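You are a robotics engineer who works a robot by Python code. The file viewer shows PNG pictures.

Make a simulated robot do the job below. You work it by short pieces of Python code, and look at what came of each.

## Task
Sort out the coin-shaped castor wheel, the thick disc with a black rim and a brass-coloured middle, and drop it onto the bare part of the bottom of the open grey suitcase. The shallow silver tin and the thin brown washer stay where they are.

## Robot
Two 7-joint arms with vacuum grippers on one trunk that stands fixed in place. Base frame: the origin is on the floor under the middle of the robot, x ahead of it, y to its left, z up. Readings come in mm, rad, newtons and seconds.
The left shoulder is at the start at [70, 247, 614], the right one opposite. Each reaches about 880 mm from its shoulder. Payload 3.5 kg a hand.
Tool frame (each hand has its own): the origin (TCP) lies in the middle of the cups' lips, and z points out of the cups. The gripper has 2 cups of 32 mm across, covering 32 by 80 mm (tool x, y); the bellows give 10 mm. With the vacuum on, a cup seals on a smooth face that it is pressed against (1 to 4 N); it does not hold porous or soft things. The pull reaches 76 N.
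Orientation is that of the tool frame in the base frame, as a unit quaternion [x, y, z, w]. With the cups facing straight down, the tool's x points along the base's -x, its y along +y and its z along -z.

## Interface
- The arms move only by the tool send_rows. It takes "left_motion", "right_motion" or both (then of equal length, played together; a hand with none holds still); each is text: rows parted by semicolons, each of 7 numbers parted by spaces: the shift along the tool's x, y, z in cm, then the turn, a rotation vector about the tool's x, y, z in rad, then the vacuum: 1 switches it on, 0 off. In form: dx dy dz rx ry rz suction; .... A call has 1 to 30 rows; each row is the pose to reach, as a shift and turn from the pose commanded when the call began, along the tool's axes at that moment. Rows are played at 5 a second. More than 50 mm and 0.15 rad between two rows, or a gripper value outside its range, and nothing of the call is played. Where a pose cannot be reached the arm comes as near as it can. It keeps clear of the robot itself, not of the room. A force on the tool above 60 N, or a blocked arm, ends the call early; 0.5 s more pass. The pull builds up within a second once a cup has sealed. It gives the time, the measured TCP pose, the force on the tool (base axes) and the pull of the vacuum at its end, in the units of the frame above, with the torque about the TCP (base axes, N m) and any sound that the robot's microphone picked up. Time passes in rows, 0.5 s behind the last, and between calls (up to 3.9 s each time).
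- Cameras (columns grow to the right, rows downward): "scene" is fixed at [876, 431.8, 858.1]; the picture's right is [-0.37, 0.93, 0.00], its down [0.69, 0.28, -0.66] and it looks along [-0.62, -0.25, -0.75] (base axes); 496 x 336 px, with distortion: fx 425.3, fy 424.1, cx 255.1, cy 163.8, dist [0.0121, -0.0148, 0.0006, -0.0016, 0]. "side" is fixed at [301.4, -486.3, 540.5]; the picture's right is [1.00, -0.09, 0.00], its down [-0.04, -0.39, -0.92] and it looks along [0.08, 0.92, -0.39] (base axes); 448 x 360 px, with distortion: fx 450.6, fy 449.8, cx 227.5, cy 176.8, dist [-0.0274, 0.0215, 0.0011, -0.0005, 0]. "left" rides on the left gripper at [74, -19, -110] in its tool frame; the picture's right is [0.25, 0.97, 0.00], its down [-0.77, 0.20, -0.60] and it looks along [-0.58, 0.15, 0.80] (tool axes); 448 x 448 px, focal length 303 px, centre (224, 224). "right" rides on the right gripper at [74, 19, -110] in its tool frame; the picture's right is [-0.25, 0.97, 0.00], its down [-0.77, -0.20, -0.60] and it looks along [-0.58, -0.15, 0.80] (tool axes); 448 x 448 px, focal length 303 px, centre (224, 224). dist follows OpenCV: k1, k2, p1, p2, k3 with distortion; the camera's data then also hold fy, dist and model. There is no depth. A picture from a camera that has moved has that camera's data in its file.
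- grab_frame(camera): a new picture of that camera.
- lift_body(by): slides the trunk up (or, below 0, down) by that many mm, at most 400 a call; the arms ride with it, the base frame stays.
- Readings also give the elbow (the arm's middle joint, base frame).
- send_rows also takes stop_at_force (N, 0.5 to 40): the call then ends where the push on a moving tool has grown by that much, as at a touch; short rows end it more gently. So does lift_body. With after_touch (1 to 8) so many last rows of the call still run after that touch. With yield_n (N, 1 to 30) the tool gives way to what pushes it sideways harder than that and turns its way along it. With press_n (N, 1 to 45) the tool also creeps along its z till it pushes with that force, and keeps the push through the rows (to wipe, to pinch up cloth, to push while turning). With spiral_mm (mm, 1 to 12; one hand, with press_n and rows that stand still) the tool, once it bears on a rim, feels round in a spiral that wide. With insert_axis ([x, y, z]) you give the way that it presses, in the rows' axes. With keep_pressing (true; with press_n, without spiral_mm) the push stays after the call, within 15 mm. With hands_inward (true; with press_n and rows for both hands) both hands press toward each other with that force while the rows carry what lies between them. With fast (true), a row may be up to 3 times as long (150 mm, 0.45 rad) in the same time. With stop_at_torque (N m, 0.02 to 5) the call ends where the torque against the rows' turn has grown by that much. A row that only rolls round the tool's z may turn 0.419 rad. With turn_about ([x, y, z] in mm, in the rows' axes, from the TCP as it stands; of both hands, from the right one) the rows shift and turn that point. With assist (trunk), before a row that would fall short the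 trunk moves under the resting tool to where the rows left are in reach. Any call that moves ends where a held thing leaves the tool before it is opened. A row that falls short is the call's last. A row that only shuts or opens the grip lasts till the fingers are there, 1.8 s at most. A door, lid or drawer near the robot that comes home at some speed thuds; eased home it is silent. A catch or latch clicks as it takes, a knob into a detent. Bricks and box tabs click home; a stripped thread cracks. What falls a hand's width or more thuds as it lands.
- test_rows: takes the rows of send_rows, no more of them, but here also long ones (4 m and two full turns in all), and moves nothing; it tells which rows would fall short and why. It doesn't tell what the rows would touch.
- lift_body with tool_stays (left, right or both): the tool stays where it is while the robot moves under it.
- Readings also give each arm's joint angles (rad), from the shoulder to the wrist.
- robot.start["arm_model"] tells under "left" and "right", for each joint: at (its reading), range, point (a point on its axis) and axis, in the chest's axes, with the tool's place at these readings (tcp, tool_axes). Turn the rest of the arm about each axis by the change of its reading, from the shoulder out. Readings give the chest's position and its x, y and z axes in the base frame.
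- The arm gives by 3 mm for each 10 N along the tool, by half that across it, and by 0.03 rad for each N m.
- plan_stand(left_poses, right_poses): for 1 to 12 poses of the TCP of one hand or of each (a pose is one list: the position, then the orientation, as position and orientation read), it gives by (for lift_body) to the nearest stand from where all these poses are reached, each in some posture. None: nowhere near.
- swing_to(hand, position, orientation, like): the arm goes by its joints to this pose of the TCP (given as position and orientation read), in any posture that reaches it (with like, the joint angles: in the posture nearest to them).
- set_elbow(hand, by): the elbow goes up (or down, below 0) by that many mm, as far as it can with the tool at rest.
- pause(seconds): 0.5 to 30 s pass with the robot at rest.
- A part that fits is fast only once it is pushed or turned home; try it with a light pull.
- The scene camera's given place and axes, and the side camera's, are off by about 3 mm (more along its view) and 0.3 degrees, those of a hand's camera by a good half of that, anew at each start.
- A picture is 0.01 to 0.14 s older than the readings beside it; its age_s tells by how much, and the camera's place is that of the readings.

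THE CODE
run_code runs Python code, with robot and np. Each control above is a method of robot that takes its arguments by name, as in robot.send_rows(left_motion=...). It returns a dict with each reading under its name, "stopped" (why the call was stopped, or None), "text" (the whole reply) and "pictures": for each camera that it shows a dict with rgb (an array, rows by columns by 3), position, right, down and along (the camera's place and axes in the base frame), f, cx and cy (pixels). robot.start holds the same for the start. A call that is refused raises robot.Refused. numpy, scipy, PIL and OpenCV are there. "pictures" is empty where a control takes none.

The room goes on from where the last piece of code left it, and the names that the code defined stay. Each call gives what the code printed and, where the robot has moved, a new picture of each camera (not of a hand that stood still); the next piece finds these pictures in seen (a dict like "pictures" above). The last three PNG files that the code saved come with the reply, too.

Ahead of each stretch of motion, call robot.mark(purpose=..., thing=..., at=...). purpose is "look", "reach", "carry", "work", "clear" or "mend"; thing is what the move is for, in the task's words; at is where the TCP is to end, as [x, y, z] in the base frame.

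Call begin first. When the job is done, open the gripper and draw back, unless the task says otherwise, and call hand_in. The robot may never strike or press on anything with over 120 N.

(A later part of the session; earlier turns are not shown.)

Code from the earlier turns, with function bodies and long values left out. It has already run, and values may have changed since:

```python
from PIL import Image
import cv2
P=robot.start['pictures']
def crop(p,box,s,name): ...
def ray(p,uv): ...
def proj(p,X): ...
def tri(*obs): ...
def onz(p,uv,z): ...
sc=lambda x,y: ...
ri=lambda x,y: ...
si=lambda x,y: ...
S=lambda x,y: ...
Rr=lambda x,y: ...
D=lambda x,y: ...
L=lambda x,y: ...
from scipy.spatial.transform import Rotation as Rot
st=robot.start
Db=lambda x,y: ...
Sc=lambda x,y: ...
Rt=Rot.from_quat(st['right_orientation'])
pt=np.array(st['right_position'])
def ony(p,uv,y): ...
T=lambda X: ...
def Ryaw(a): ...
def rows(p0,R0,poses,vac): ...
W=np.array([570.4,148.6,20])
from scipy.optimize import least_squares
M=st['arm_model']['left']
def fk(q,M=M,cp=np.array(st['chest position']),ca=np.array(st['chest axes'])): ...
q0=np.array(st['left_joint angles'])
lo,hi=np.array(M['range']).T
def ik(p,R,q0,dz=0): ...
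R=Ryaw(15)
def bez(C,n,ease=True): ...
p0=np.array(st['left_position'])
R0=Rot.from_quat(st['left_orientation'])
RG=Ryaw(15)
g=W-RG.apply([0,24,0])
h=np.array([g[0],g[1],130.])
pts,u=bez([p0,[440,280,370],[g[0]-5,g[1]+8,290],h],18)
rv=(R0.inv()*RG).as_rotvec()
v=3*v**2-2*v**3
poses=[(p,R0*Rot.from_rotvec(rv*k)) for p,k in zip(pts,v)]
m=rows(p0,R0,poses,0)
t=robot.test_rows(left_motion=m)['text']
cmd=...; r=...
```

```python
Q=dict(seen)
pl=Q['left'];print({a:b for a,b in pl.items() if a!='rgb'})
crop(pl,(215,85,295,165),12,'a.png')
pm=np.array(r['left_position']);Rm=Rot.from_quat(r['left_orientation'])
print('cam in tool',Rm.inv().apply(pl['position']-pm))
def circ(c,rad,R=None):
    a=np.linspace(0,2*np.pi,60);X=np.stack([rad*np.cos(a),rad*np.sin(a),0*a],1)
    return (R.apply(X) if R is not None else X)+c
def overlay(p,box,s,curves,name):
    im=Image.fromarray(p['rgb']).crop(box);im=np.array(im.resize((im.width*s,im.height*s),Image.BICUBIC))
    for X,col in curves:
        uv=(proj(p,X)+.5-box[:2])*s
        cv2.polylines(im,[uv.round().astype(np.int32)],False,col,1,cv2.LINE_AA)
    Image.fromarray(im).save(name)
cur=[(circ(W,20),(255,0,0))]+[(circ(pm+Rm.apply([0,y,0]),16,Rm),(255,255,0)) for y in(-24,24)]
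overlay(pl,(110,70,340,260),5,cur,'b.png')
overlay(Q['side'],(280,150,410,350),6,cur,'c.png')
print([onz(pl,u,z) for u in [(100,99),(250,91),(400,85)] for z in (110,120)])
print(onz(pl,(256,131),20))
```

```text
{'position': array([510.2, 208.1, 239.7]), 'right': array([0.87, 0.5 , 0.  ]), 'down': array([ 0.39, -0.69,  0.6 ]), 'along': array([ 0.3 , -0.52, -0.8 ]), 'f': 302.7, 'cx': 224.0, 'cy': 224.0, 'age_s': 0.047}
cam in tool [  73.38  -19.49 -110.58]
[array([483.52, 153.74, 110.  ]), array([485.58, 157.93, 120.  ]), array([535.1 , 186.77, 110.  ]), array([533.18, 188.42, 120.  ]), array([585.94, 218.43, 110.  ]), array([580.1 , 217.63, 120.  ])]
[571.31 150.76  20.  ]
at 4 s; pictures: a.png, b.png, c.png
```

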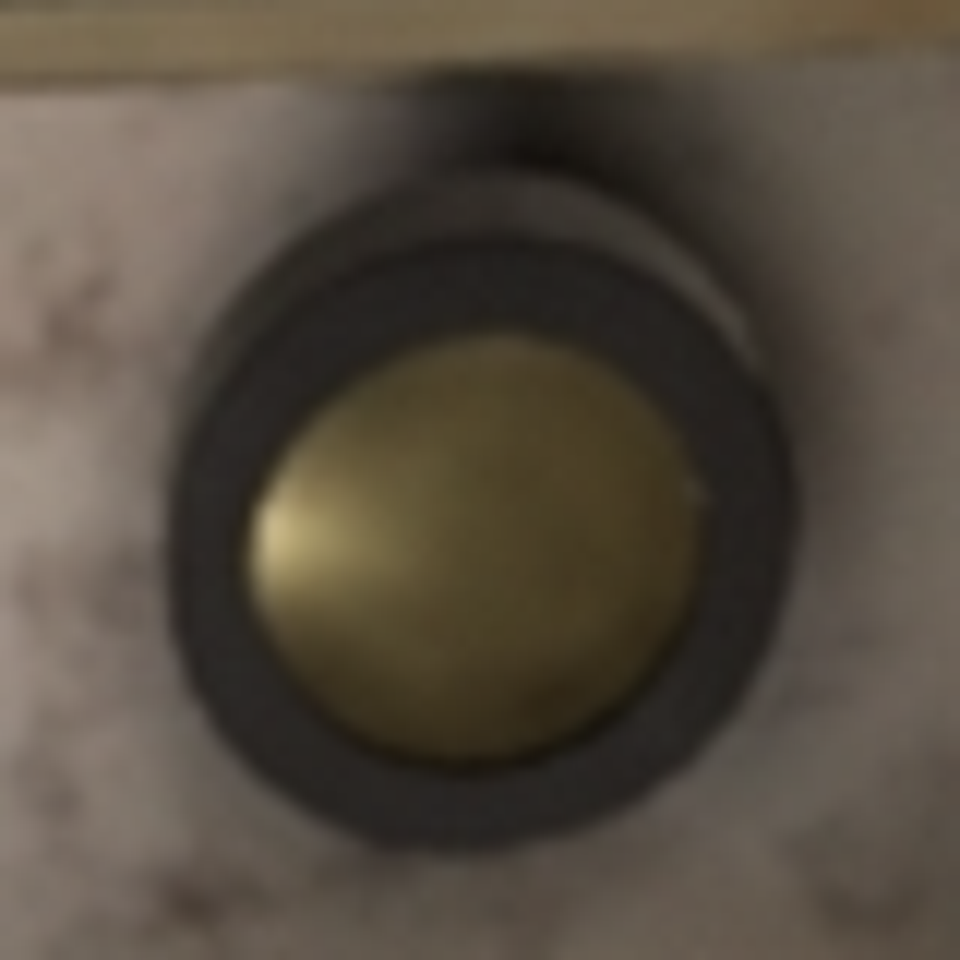

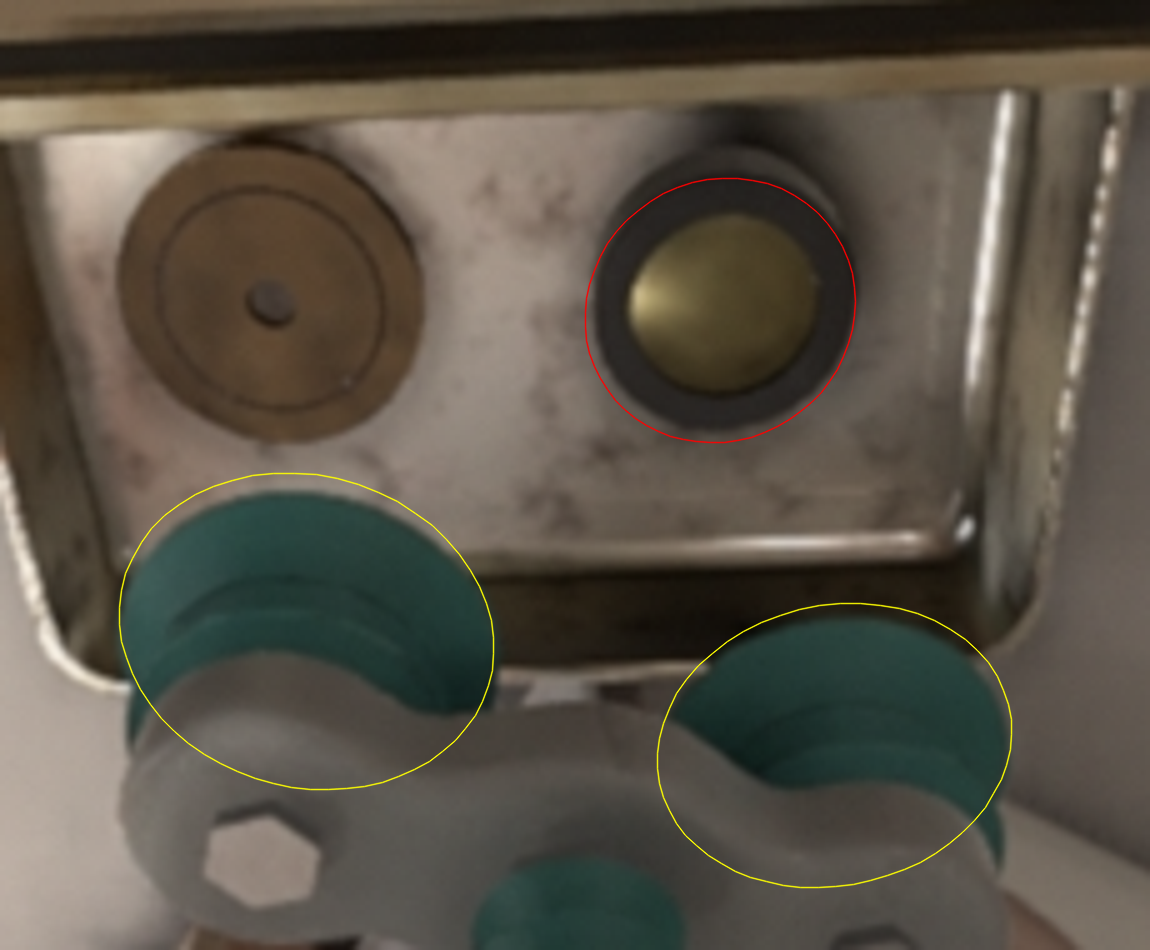

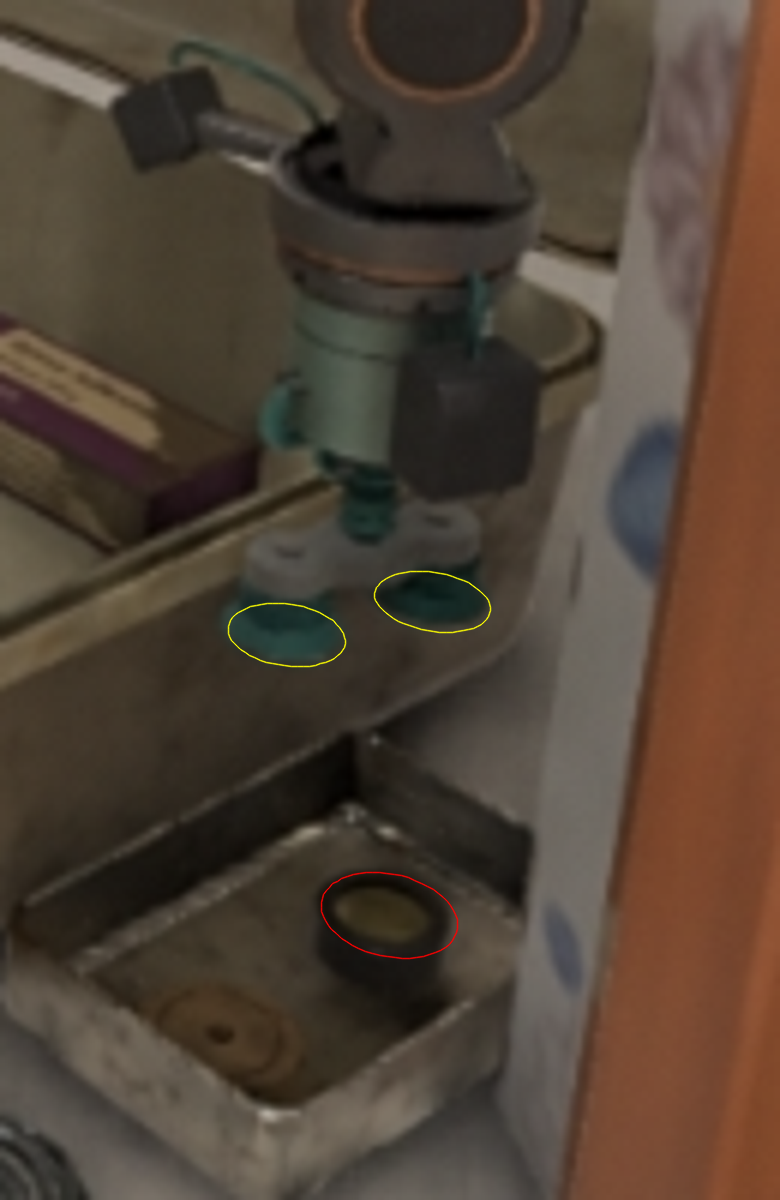

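```python
# joint fit of camera offsets
Lb=lambda x,y:(pl,(110+x/5-.5,70+y/5-.5))
Dc=lambda x,y:(Q['side'],(280+x/6-.5,150+y/6-.5))
obs={'wheel':[('scene',sc(370,680)),('right',ri(517,533)),('side',si(503,372)),('left',Lb(723,304))],
 'washer':[('scene',sc(362,514)),('right',ri(369,366)),('side',si(340,493)),('left',Lb(271,303))],
 's1':[('scene',S(903,857)),('side',D(787,735)),('left',L(580,373))],
 's2':[('scene',S(837,739)),('side',D(699,798)),('left',L(470,209))],
 's3':[('scene',S(1030,773)),('side',D(648,696)),('left',L(734,232))]}
pL0=np.array(st['left_position']);RL0=Rot.from_quat(st['left_orientation'])
bolts=[('left',Lb(262,861),pm,Rm,-24),('left',L(853,793),pL0,RL0,24),('right',Rr(486,791),pt,Rt,-24),('right',Rr(862,719),pt,Rt,24),
 ('side',Dc(290,552),pm,Rm,-24),('side',Dc(437,520),pm,Rm,24),('side',Db(718,708),pt,Rt,-24),('scene',Sc(734,790),pt,Rt,24),('scene',S(1060,228),pL0,RL0,-24),('scene',S(1155,250),pL0,RL0,24)]
cams=['scene','side','left','right'];names=list(obs)
def adj(p,d):
    A=np.stack([p['right'],p['down'],p['along']],1);B=A@Rot.from_rotvec(d[3:]).as_matrix()
    q=dict(p);q['position']=p['position']+A@d[:3];q['right'],q['down'],q['along']=B.T;return q
def res(x):
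    d=dict(zip(cams,x[:24].reshape(4,6)));X=dict(zip(names,x[24:39].reshape(5,3)));o=[]
    for n in names:
        for c,(p,uv) in obs[n]: o+=list((proj(adj(p,d[c]),X[n])[0]-uv)/.5)
    for c,(p,uv),pp,RR,y in bolts: o+=list((proj(adj(p,d[c]),pp+RR.apply([0,y,x[39]]))[0]-uv)/(1 if c in('left','right') else .6))
    for c in cams:
        k=1 if c in('scene','side') else .55
        o+=list(d[c]/(k*np.array([2.5,2.5,4,.005,.005,.005])))
    return np.array(o)
x0=np.r_[np.zeros(24),np.concatenate([tri(*[o for c,o in obs[n]])[0] for n in names]),-28]
s=least_squares(res,x0,x_scale='jac');print(s.cost,s.x[:24].reshape(4,6)*[1,1,1,57,57,57],s.x[24:39].reshape(5,3),s.x[39])
print(np.sqrt(np.diag(np.linalg.inv(s.jac.T@s.jac)))[24:27])
print('cup now',pm+Rm.apply([0,24,0]))
```

```text
16.565163190729884 [[ 2.07  1.16  2.46  0.12  0.19 -0.1 ]
 [ 2.85  0.88  1.34  0.08 -0.11 -0.03]
 [ 0.3  -0.3  -4.24 -0.21  0.04  0.08]
 [ 1.67 -0.72 -0.16 -0.17  0.05  0.07]] [[570.32 151.43  19.43]
 [511.42 114.27  10.32]
 [457.87 374.76   9.23]
 [384.59 299.35   8.56]
 [359.04 442.21   9.48]] -28.173289754506026
[0.53 0.51 1.78]
cup now [571.75 149.12 129.08]
at 4 s; pictures: none, as the robot has not moved
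```

```python
CAL=dict(zip(cams,s.x[:24].reshape(4,6)))
W=np.array([570.3,151.1,19.5]);RG=Ryaw(26)
off=pm-cmd[0];print(off)
g=W-RG.apply([0,24,0])
tgt=g-off*[1,1,0];tgt[2]=38
p0,R0=cmd;rv=(R0.inv()*RG).as_rotvec();n=7
ss=lambda u:3*np.clip(u,0,1)**2-2*np.clip(u,0,1)**3
poses=[]
for i in range(1,n+1):
    a=ss(i/4);b=ss(i/n)
    poses.append((p0+(tgt-p0)*[a,a,b],R0*Rot.from_rotvec(rv*a)))
robot.mark(purpose='reach',thing='castor wheel',at=g.tolist())
r=robot.send_rows(left_motion=rows(p0,R0,poses,0));print(r['text']);cmd=(tgt.copy(),RG)
pm=np.array(r['left_position']);Rm=Rot.from_quat(r['left_orientation']);print('cup',pm+Rm.apply([0,24,0]))
ps=robot.grab_frame(camera='side')['pictures']['side'];pc=robot.grab_frame(camera='scene')['pictures']['scene']
cur=[(circ(W,20),(255,0,0))]+[(circ(pm+Rm.apply([0,y,0]),16,Rm),(255,255,0)) for y in(-24,24)]
overlay(adj(ps,CAL['side']),(270,200,400,355),7,cur,'a.png');overlay(adj(pc,CAL['scene']),(120,190,250,336),7,[],'b.png')
```

```text
[ 1.38  0.41 -1.  ]
clock: 5.8
left_position: [547.2, 140.0, 35.4]
left_orientation: [0.532, 0.847, -0.001, -0.002]
left_contact_force: [0.0, -0.1, 0.0]
left_ft_torque: [0.0, 0.01, -0.01]
left_pull: 0.1
left_joint angles: [1.424, -0.197, 0.019, 1.087, 0.056, -0.344, -0.948]
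left_elbow: [413.7, 178.1, 531.9]
right_position: [458.2, 35.5, 392.1]
right_orientation: [0.001, 1.0, -0.001, -0.001]
right_contact_force: [-0.2, -0.4, -0.3]
right_ft_torque: [-0.01, 0.03, 0.01]
right_pull: 0.0
right_joint angles: [2.126, -0.08, 1.009, 1.745, 0.881, -0.447, 0.255]
right_elbow: [379.3, -191.3, 785.3]
left joints allow a turn about the tool's z of: [1.571, -5.76]
trunk travel left (down, up): [-109.0, 731.0]
chest position: [1.4, 2.9, 613.9]
chest axes: [[1.0, 0.0, -0.0003], [0.0, 1.0, -0.0045], [0.0003, 0.0045, 1.0]]
cup [568.82 150.42  35.31]
at 6 s; pictures: scene, left, side, a.png, b.png
```

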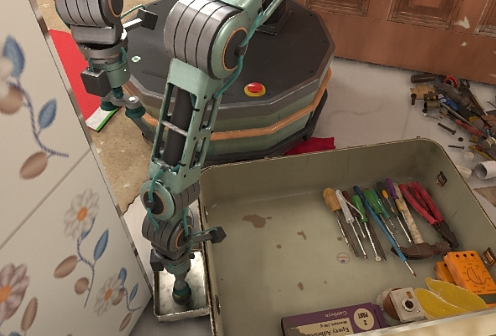

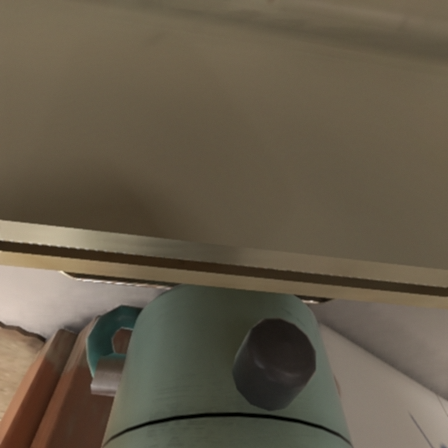

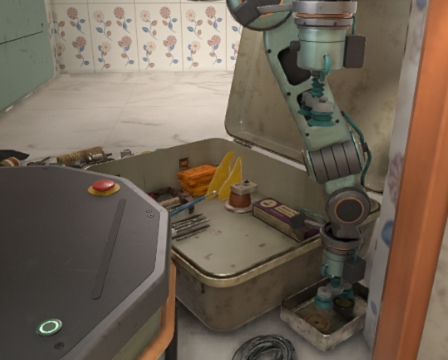

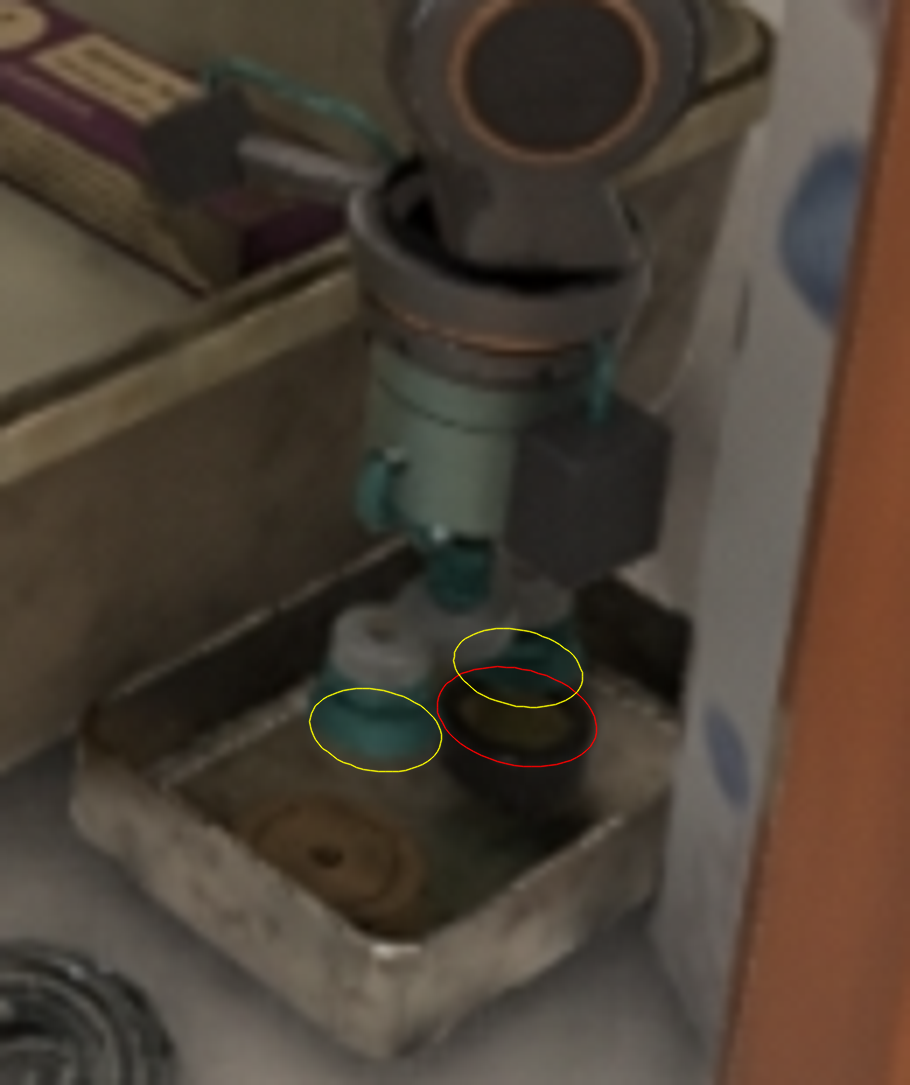

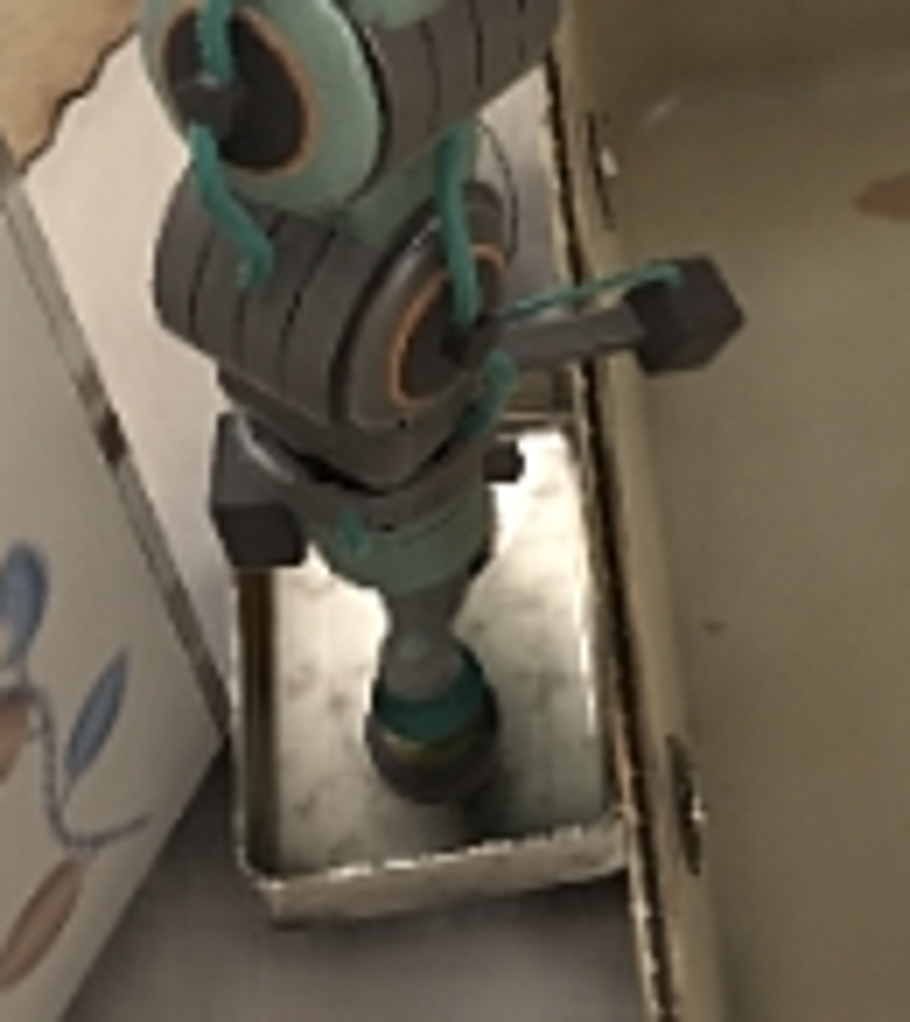

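```python
p0,R0=cmd
d=(W-(pm+Rm.apply([0,24,0])))*[1,1,0]
dz=[4,8,11,13,15,17,19,21,22]
poses=[(p0+d*min(1,(i+1)/2)-[0,0,z],R0) for i,z in enumerate(dz)]
robot.mark(purpose='reach',thing='castor wheel',at=g.tolist())
r=robot.send_rows(left_motion=rows(p0,R0,poses,[0,0,1,1,1,1,1,1,1]),stop_at_force=3);print(r['text'])
pm=np.array(r['left_position']);Rm=Rot.from_quat(r['left_orientation']);print('cup',pm+Rm.apply([0,24,0]))
ps=robot.grab_frame(camera='side');print(ps.get('left_pull'));ps=ps['pictures']['side'];pc=robot.grab_frame(camera='scene')['pictures']['scene']
overlay(ps,(270,200,400,355),7,[],'a.png');overlay(pc,(120,190,250,336),7,[],'b.png')
```

```text
clock: 8.1
left_position: [550.4, 141.5, 18.7]
left_orientation: [0.531, 0.847, 0.007, 0.004]
left_contact_force: [0.4, -0.5, -0.4]
left_ft_torque: [0.31, -0.59, -0.1]
left_pull: 38.0
left_joint angles: [1.36, -0.201, 0.005, 1.005, 0.065, -0.346, -0.948]
left_elbow: [407.4, 173.1, 512.1]
right_position: [458.1, 35.6, 392.2]
right_orientation: [0.001, 1.0, -0.002, -0.001]
right_contact_force: [-0.1, -1.0, 0.0]
right_ft_torque: [-0.01, 0.02, 0.02]
right_pull: 0.0
right_joint angles: [2.126, -0.08, 1.009, 1.745, 0.881, -0.447, 0.255]
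right_elbow: [379.3, -191.3, 785.3]
left joints allow a turn about the tool's z of: [1.396, -5.76]
trunk travel left (down, up): [-109.0, 731.0]
chest position: [1.3, 2.8, 613.9]
chest axes: [[1.0, 0.0, -0.0001], [0.0, 1.0, -0.0044], [0.0001, 0.0044, 1.0]]
stopped in row 9 (left hand): the force on the tool changed by as much as was asked; the commanded pose now lies on the row's line, as far along as the tool got
cup [572.   151.96  19.09]
None
at 8 s; pictures: scene, left, side, a.png, b.png
```

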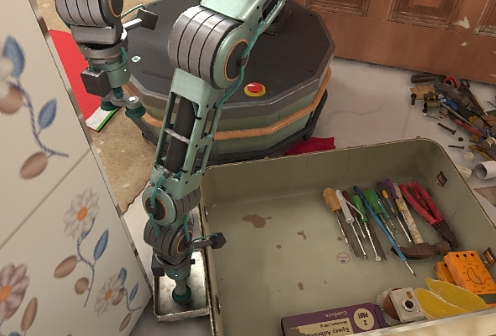

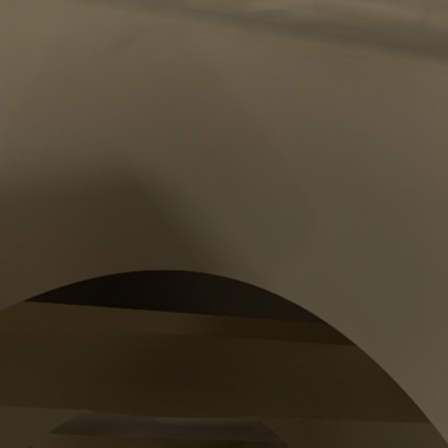

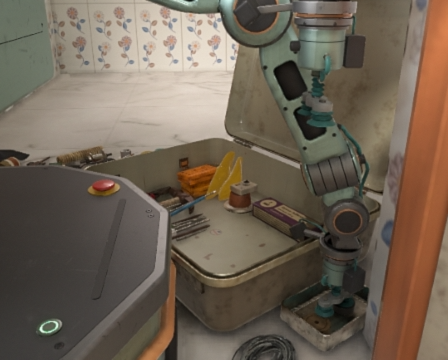

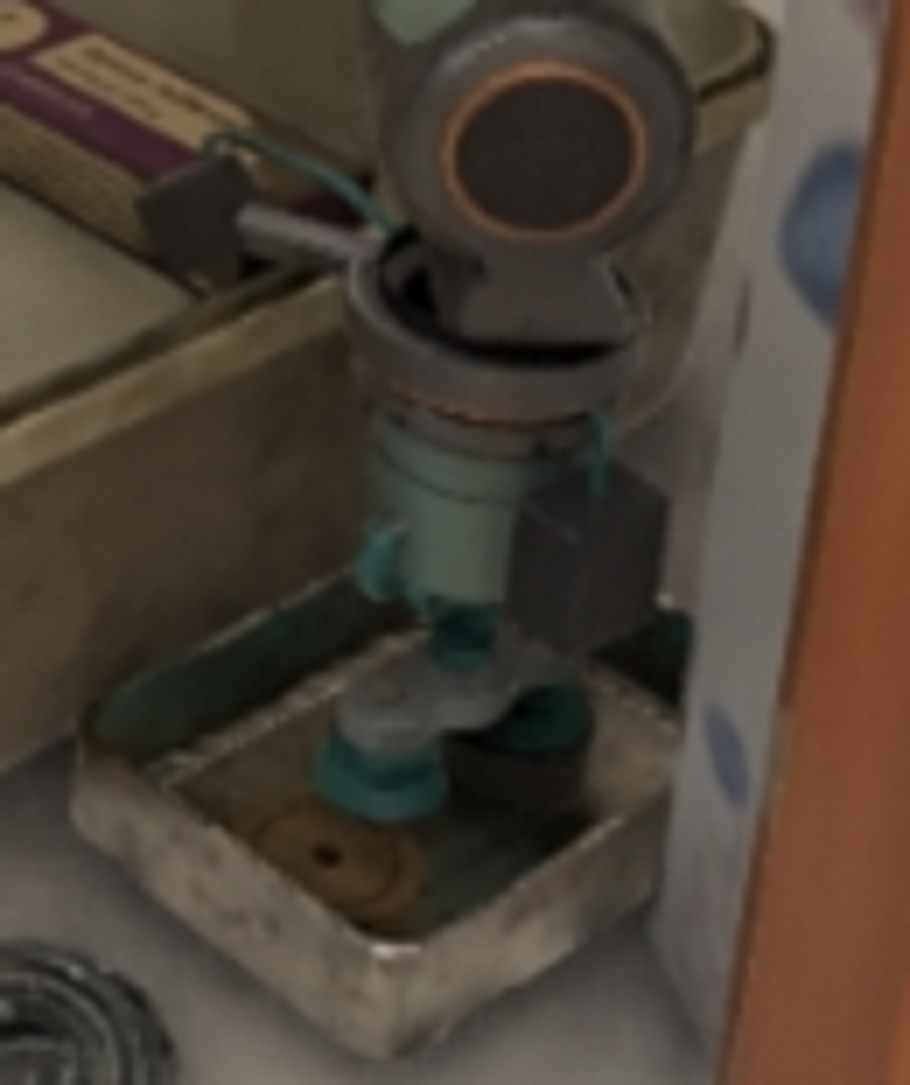

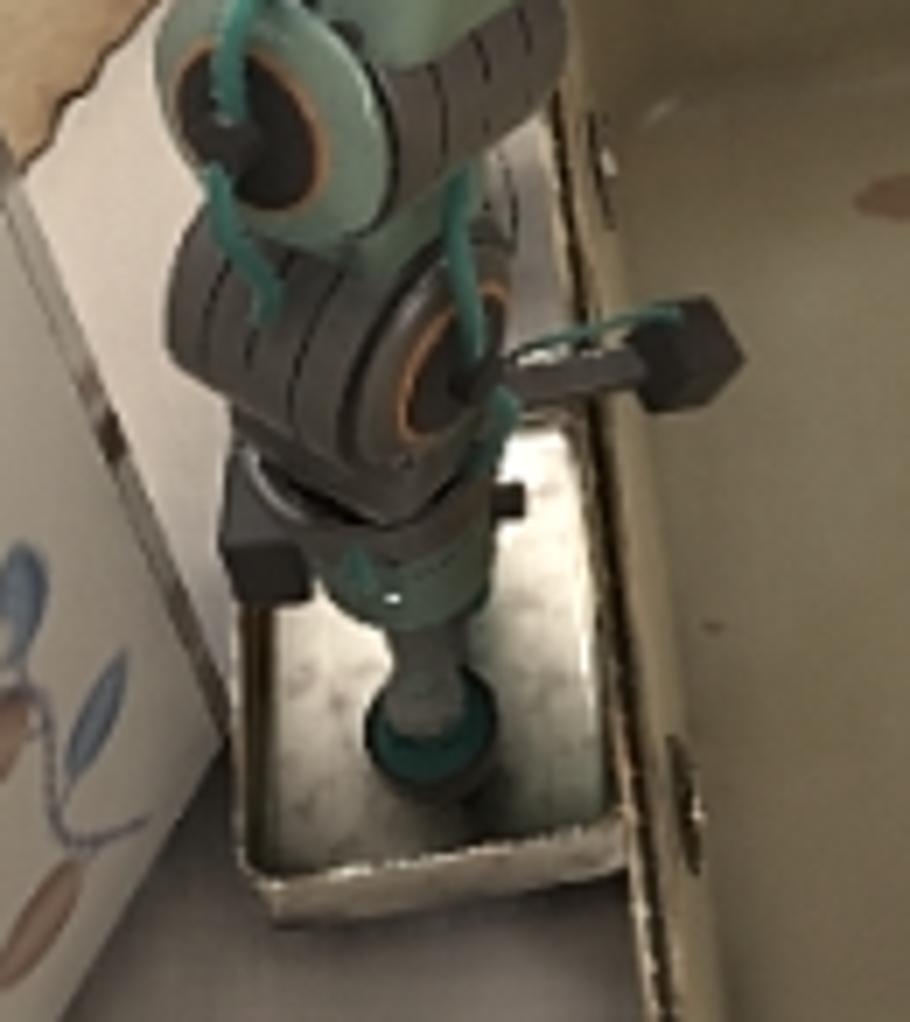

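```python
p0=cmd[0]+d;p0[2]=19.5;R0=RG
top=p0+[0,0,130];n=8
poses=[(p0+(top-p0)*ss(i/n),R0) for i in range(1,n+1)]
robot.mark(purpose='carry',thing='castor wheel',at=top.tolist())
r=robot.send_rows(left_motion=rows(p0,R0,poses,1));print(r['text']);cmd=(top.copy(),RG)
pm=np.array(r['left_position']);Rm=Rot.from_quat(r['left_orientation'])
ps=robot.grab_frame(camera='side')['pictures']['side'];pc=robot.grab_frame(camera='scene')['pictures']['scene']
overlay(ps,(270,190,400,355),6,[],'a.png')
D0=np.array([440,305,9.])
overlay(adj(P['scene'],CAL['scene']),(180,120,496,336),4,[(circ(D0,20),(255,0,0)),(circ(D0-RG.apply([0,48,0]),16),(255,255,0))],'b.png')
```

```text
clock: 10.3
left_position: [549.4, 140.9, 149.1]
left_orientation: [0.53, 0.848, 0.001, 0.0]
left_contact_force: [0.8, 0.0, -0.5]
left_ft_torque: [0.3, -0.62, -0.14]
left_pull: 38.0
left_joint angles: [1.752, -0.204, 0.058, 1.429, 0.028, -0.321, -0.916]
left_elbow: [419.6, 170.8, 645.2]
right_position: [458.1, 35.5, 392.2]
right_orientation: [0.001, 1.0, -0.001, -0.001]
right_contact_force: [0.2, 0.2, -0.2]
right_ft_torque: [0.02, 0.03, 0.0]
right_pull: 0.1
right_joint angles: [2.126, -0.08, 1.009, 1.745, 0.881, -0.447, 0.255]
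right_elbow: [379.3, -191.3, 785.3]
left joints allow a turn about the tool's z of: [0.873, -4.712]
trunk travel left (down, up): [-109.0, 731.0]
chest position: [1.3, 2.8, 613.9]
chest axes: [[1.0, 0.0, -0.0001], [0.0, 1.0, -0.0044], [0.0001, 0.0044, 1.0]]
at 10 s; pictures: scene, left, side, a.png, b.png
```

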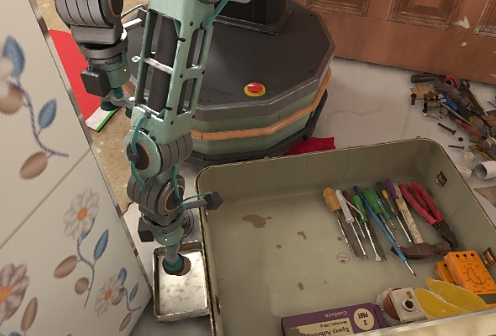

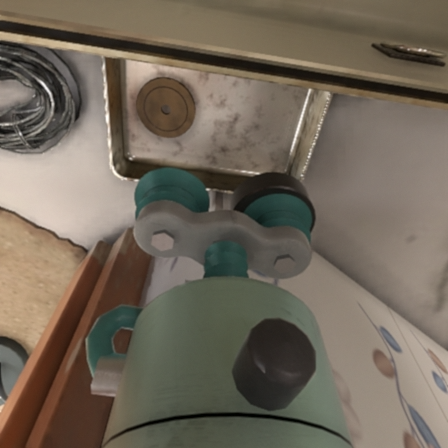

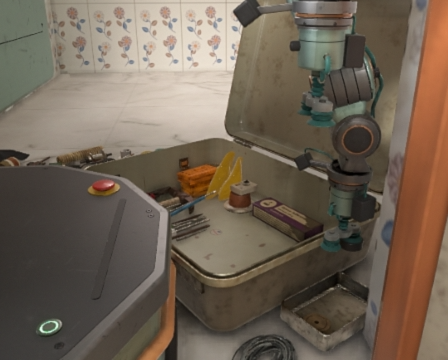

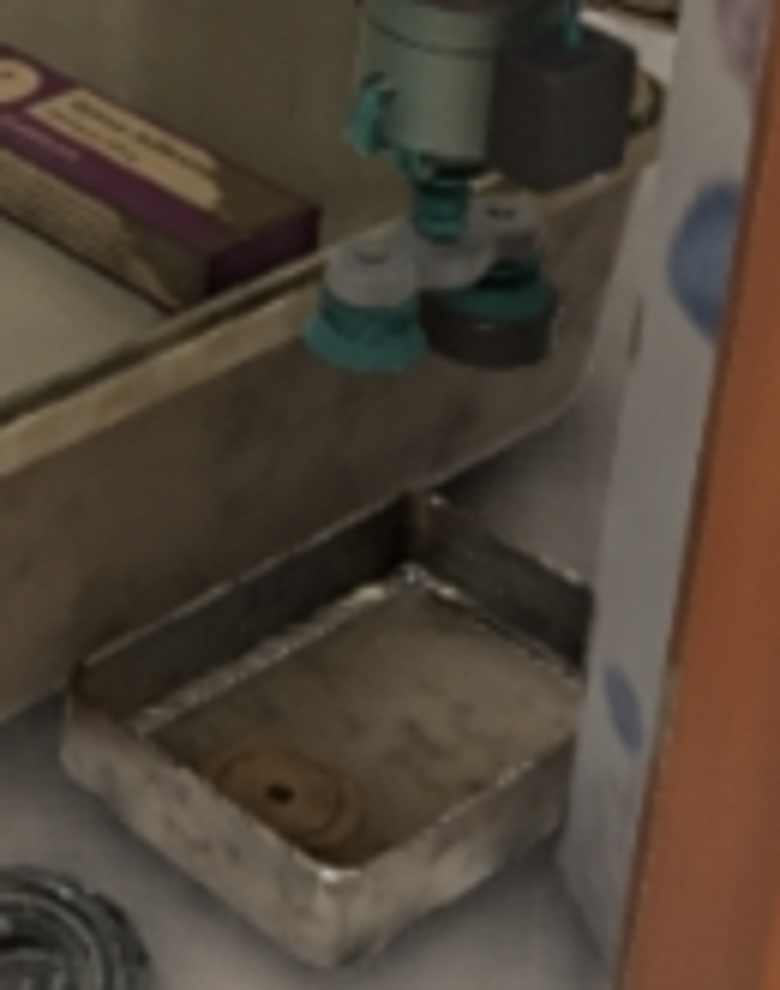

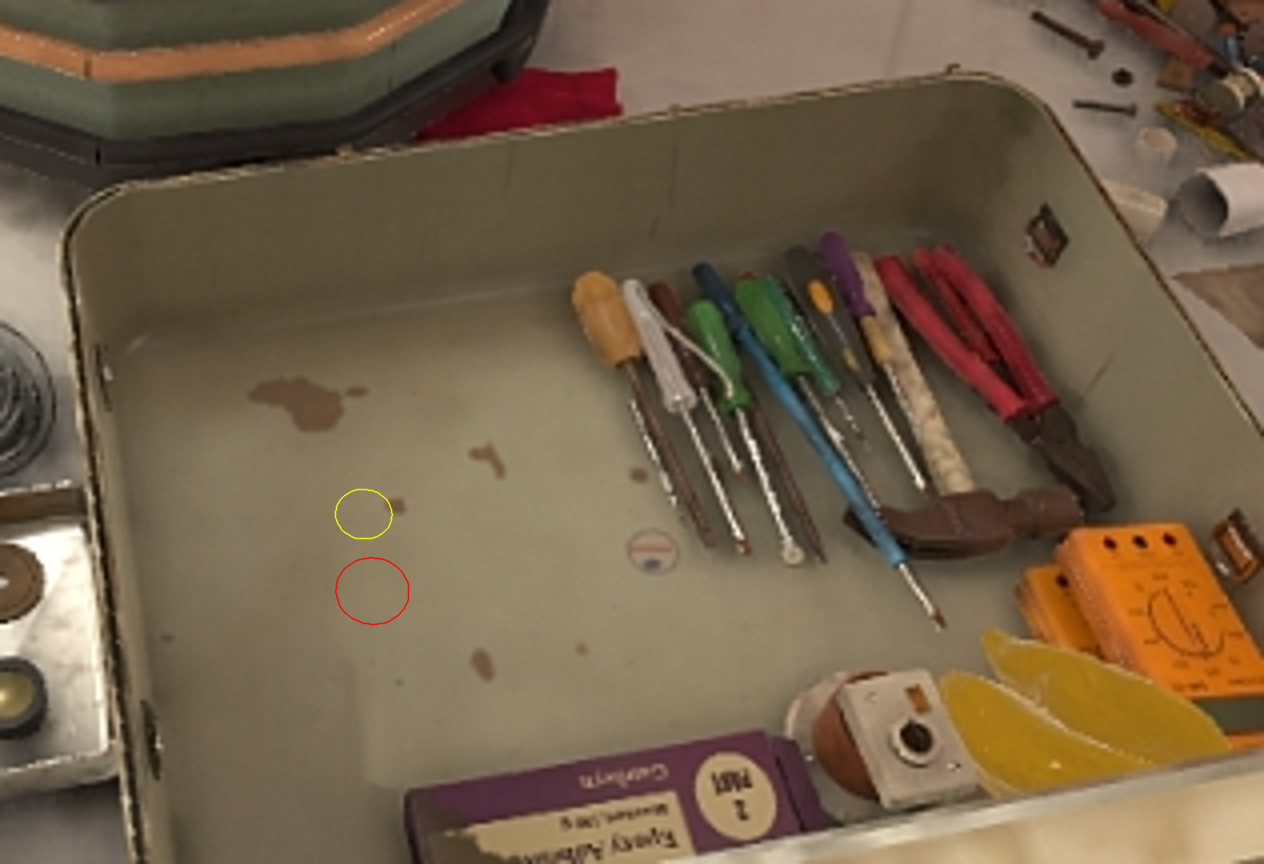

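```python
p0,R0=cmd
D0=np.array([435,305,9.]);e=D0-RG.apply([0,24,0]);e[2]=38
pts,u=bez([p0,p0+[-15,25,65],e+[5,-8,190],e],14)
print(pts)
m=rows(p0,R0,[(p,R0) for p in pts],1)
t=robot.test_rows(left_motion=m)['text'];print(t)
if 'every row' in t:
    robot.mark(purpose='carry',thing='castor wheel',at=[e[0],e[1],23.])
    r=robot.send_rows(left_motion=m);print(r['left_position'],r['left_pull'],r['left_contact_force'],r['stopped']);cmd=(e.copy(),RG)
    if r['stopped'] is None and r['left_pull']>30:
        r=robot.send_rows(left_motion=rows(e,RG,[(e-[0,0,z],RG) for z in (4,8,10,12,14,16,18,20,22)],1),stop_at_force=2.5);print(r['text'])
ps=robot.grab_frame(camera='side')['pictures']['side']
overlay(ps,(180,170,330,300),6,[],'a.png')
```

```text
[[547.72 142.6  153.64]
 [543.32 148.69 164.19]
 [533.85 160.45 177.09]
 [518.88 177.9  187.89]
 [499.52 199.66 192.97]
 [477.91 223.45 189.58]
 [456.98 246.26 176.3 ]
 [439.69 265.06 154.31]
 [427.52 278.35 127.44]
 [420.06 286.61 100.  ]
 [416.07 291.17  75.26]
 [414.24 293.38  55.55]
 [413.57 294.26  42.63]
 [413.43 294.48  38.  ]]
every row is in reach
[414.4, 294.9, 34.7] 38.0 [-0.7, 0.2, -0.5] None
clock: 15.7
left_position: [413.9, 295.2, 20.1]
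left_orientation: [0.529, 0.848, 0.001, -0.001]
left_contact_force: [-0.4, 0.3, -0.5]
left_ft_torque: [0.31, -0.6, -0.08]
left_pull: 38.2
left_joint angles: [1.464, 0.042, -0.106, 1.574, -0.105, 0.11, -1.155]
left_elbow: [418.8, 264.7, 541.4]
right_position: [458.1, 35.5, 392.1]
right_orientation: [0.001, 1.0, -0.002, -0.001]
right_contact_force: [0.1, -1.2, -0.1]
right_ft_torque: [0.0, -0.01, 0.02]
right_pull: 0.0
right_joint angles: [2.126, -0.08, 1.009, 1.745, 0.881, -0.447, 0.255]
right_elbow: [379.3, -191.3, 785.3]
left joints allow a turn about the tool's z of: [2.269, -5.061]
trunk travel left (down, up): [-109.0, 731.0]
chest position: [1.3, 2.8, 613.8]
chest axes: [[1.0, 0.0, -0.0001], [0.0, 1.0, -0.0045], [0.0001, 0.0045, 1.0]]
stopped in row 8 (left hand): the force on the tool changed by as much as was asked; the commanded pose now lies on the row's line, as far along as the tool got
at 16 s; pictures: scene, left, side, a.png
```

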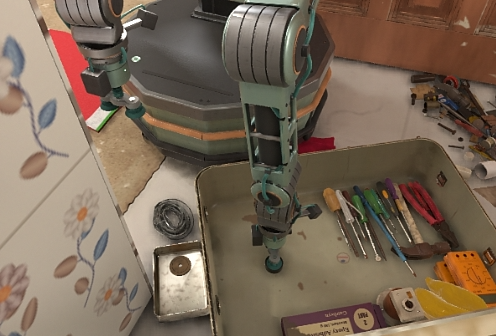

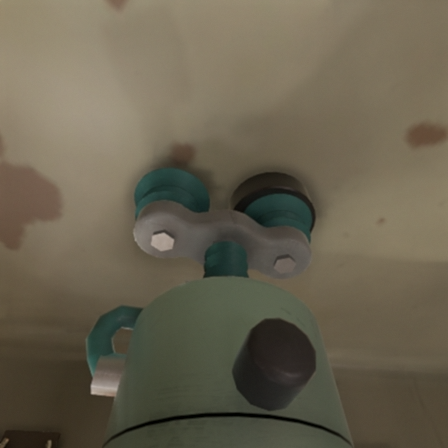

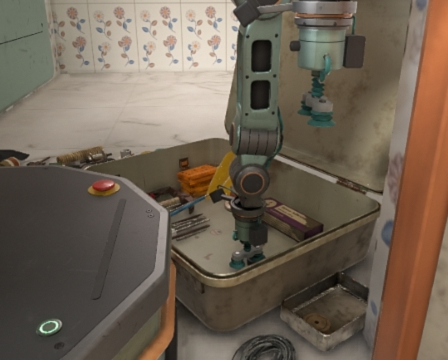

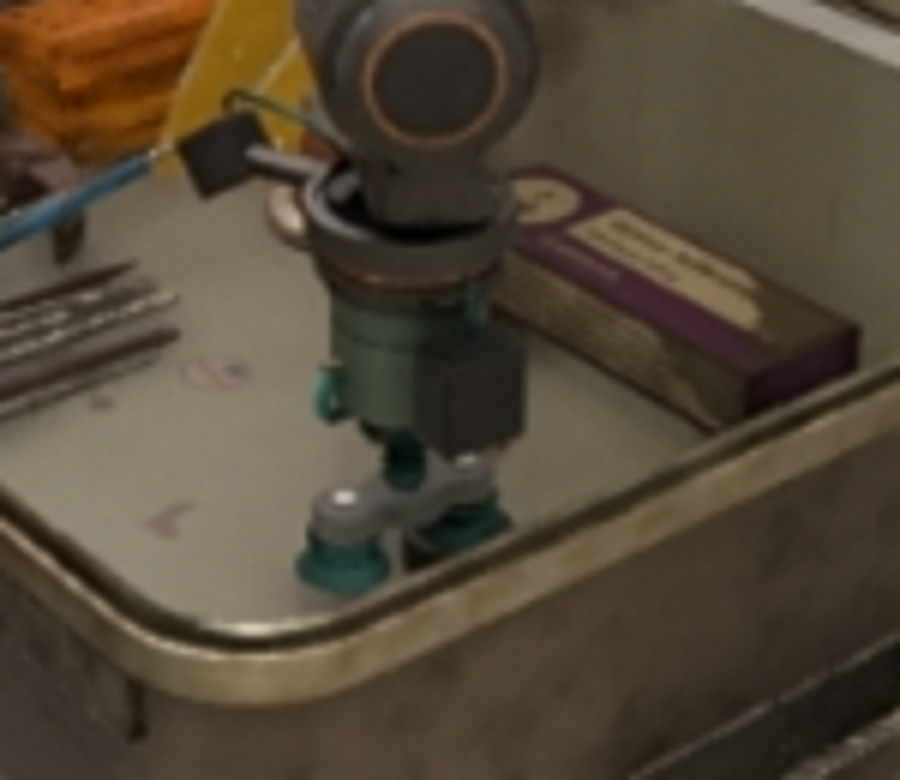

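```python
p0=np.array([e[0],e[1],20.5]);top=np.array([e[0],e[1],260.]);n=10
poses=[(p0,RG)]*3+[(p0+(top-p0)*ss(i/n),RG) for i in range(1,n+1)]
robot.mark(purpose='clear',thing='castor wheel',at=top.tolist())
r=robot.send_rows(left_motion=rows(p0,RG,poses,0));print(r['text'])
pc=robot.grab_frame(camera='scene')['pictures']['scene'];pl2=robot.grab_frame(camera='left')['pictures']['left']
both=np.vstack([P['scene']['rgb'][130:,130:],pc['rgb'][130:,130:]])
Image.fromarray(both).resize((both.shape[1]*3,both.shape[0]*3),Image.BICUBIC).save('a.png')
crop(pl2,(130,0,350,180),4,'b.png')
```

```text
clock: 18.9
left_position: [413.4, 293.7, 261.0]
left_orientation: [0.529, 0.848, 0.001, -0.001]
left_contact_force: [0.5, 0.2, 0.0]
left_ft_torque: [0.03, 0.03, -0.01]
left_pull: 0.0
left_joint angles: [2.147, -0.007, -0.176, 2.154, -0.145, 0.0, -1.206]
left_elbow: [387.6, 251.5, 780.1]
right_position: [458.1, 35.5, 392.2]
right_orientation: [0.001, 1.0, -0.002, -0.001]
right_contact_force: [-0.2, 0.3, 0.7]
right_ft_torque: [0.03, 0.0, -0.01]
right_pull: 0.2
right_joint angles: [2.126, -0.08, 1.009, 1.745, 0.881, -0.447, 0.255]
right_elbow: [379.3, -191.3, 785.3]
left joints allow a turn about the tool's z of: [1.92, -4.363]
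trunk travel left (down, up): [-109.0, 731.0]
chest position: [1.2, 2.8, 613.9]
chest axes: [[1.0, 0.0, -0.0001], [0.0, 1.0, -0.0045], [0.0001, 0.0045, 1.0]]
at 19 s; pictures: scene, left, side, a.png, b.png
```

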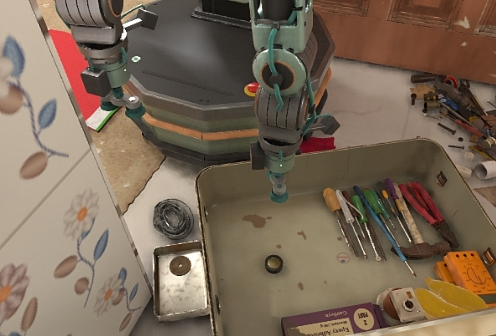

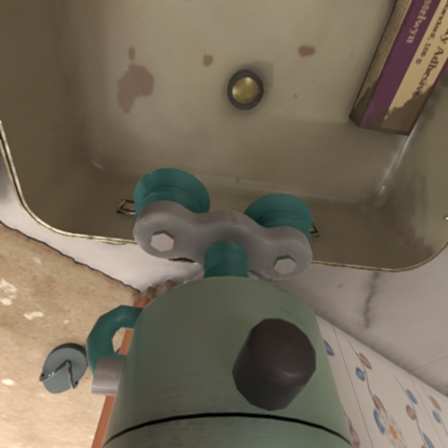

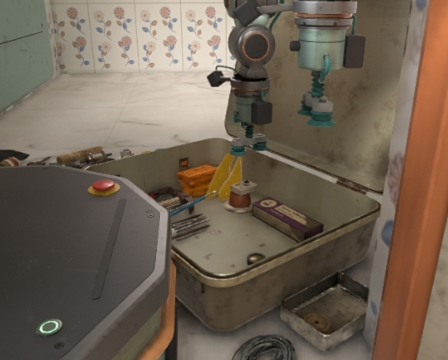

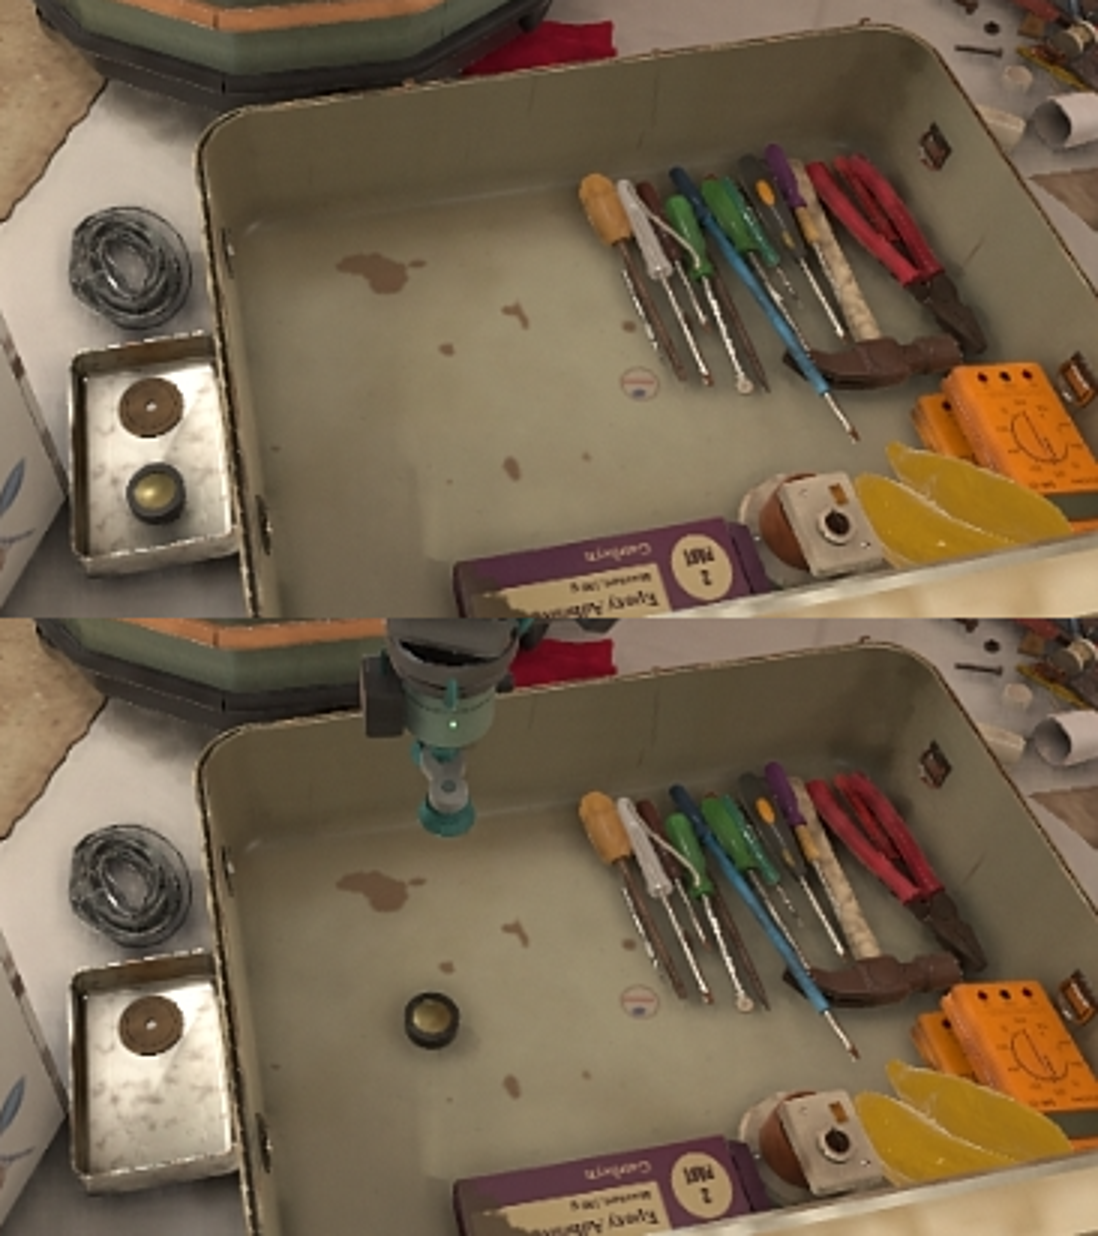

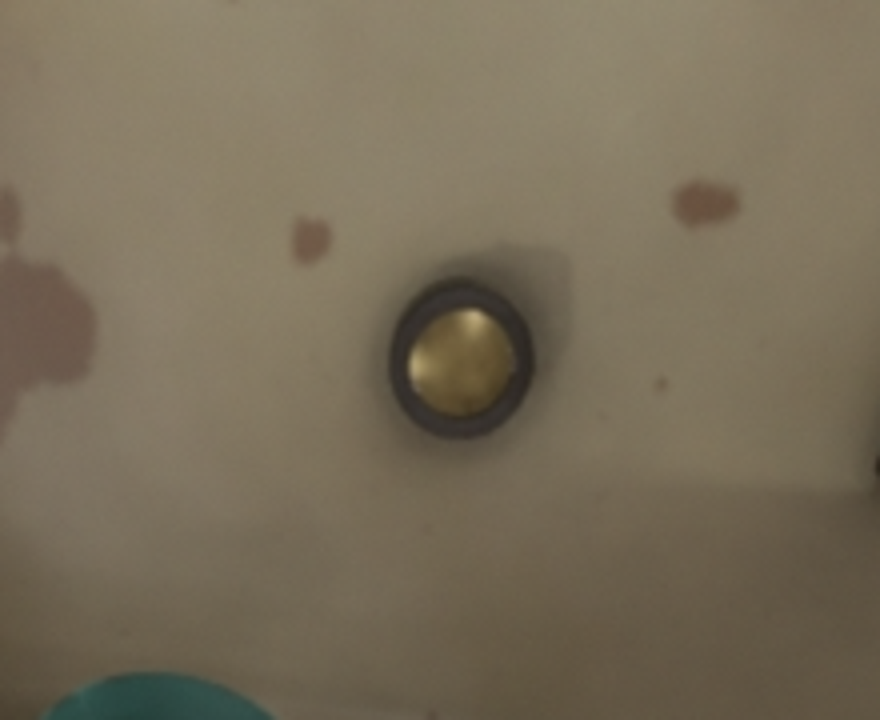

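Request:
hand_in()

```text
Handed in.
```

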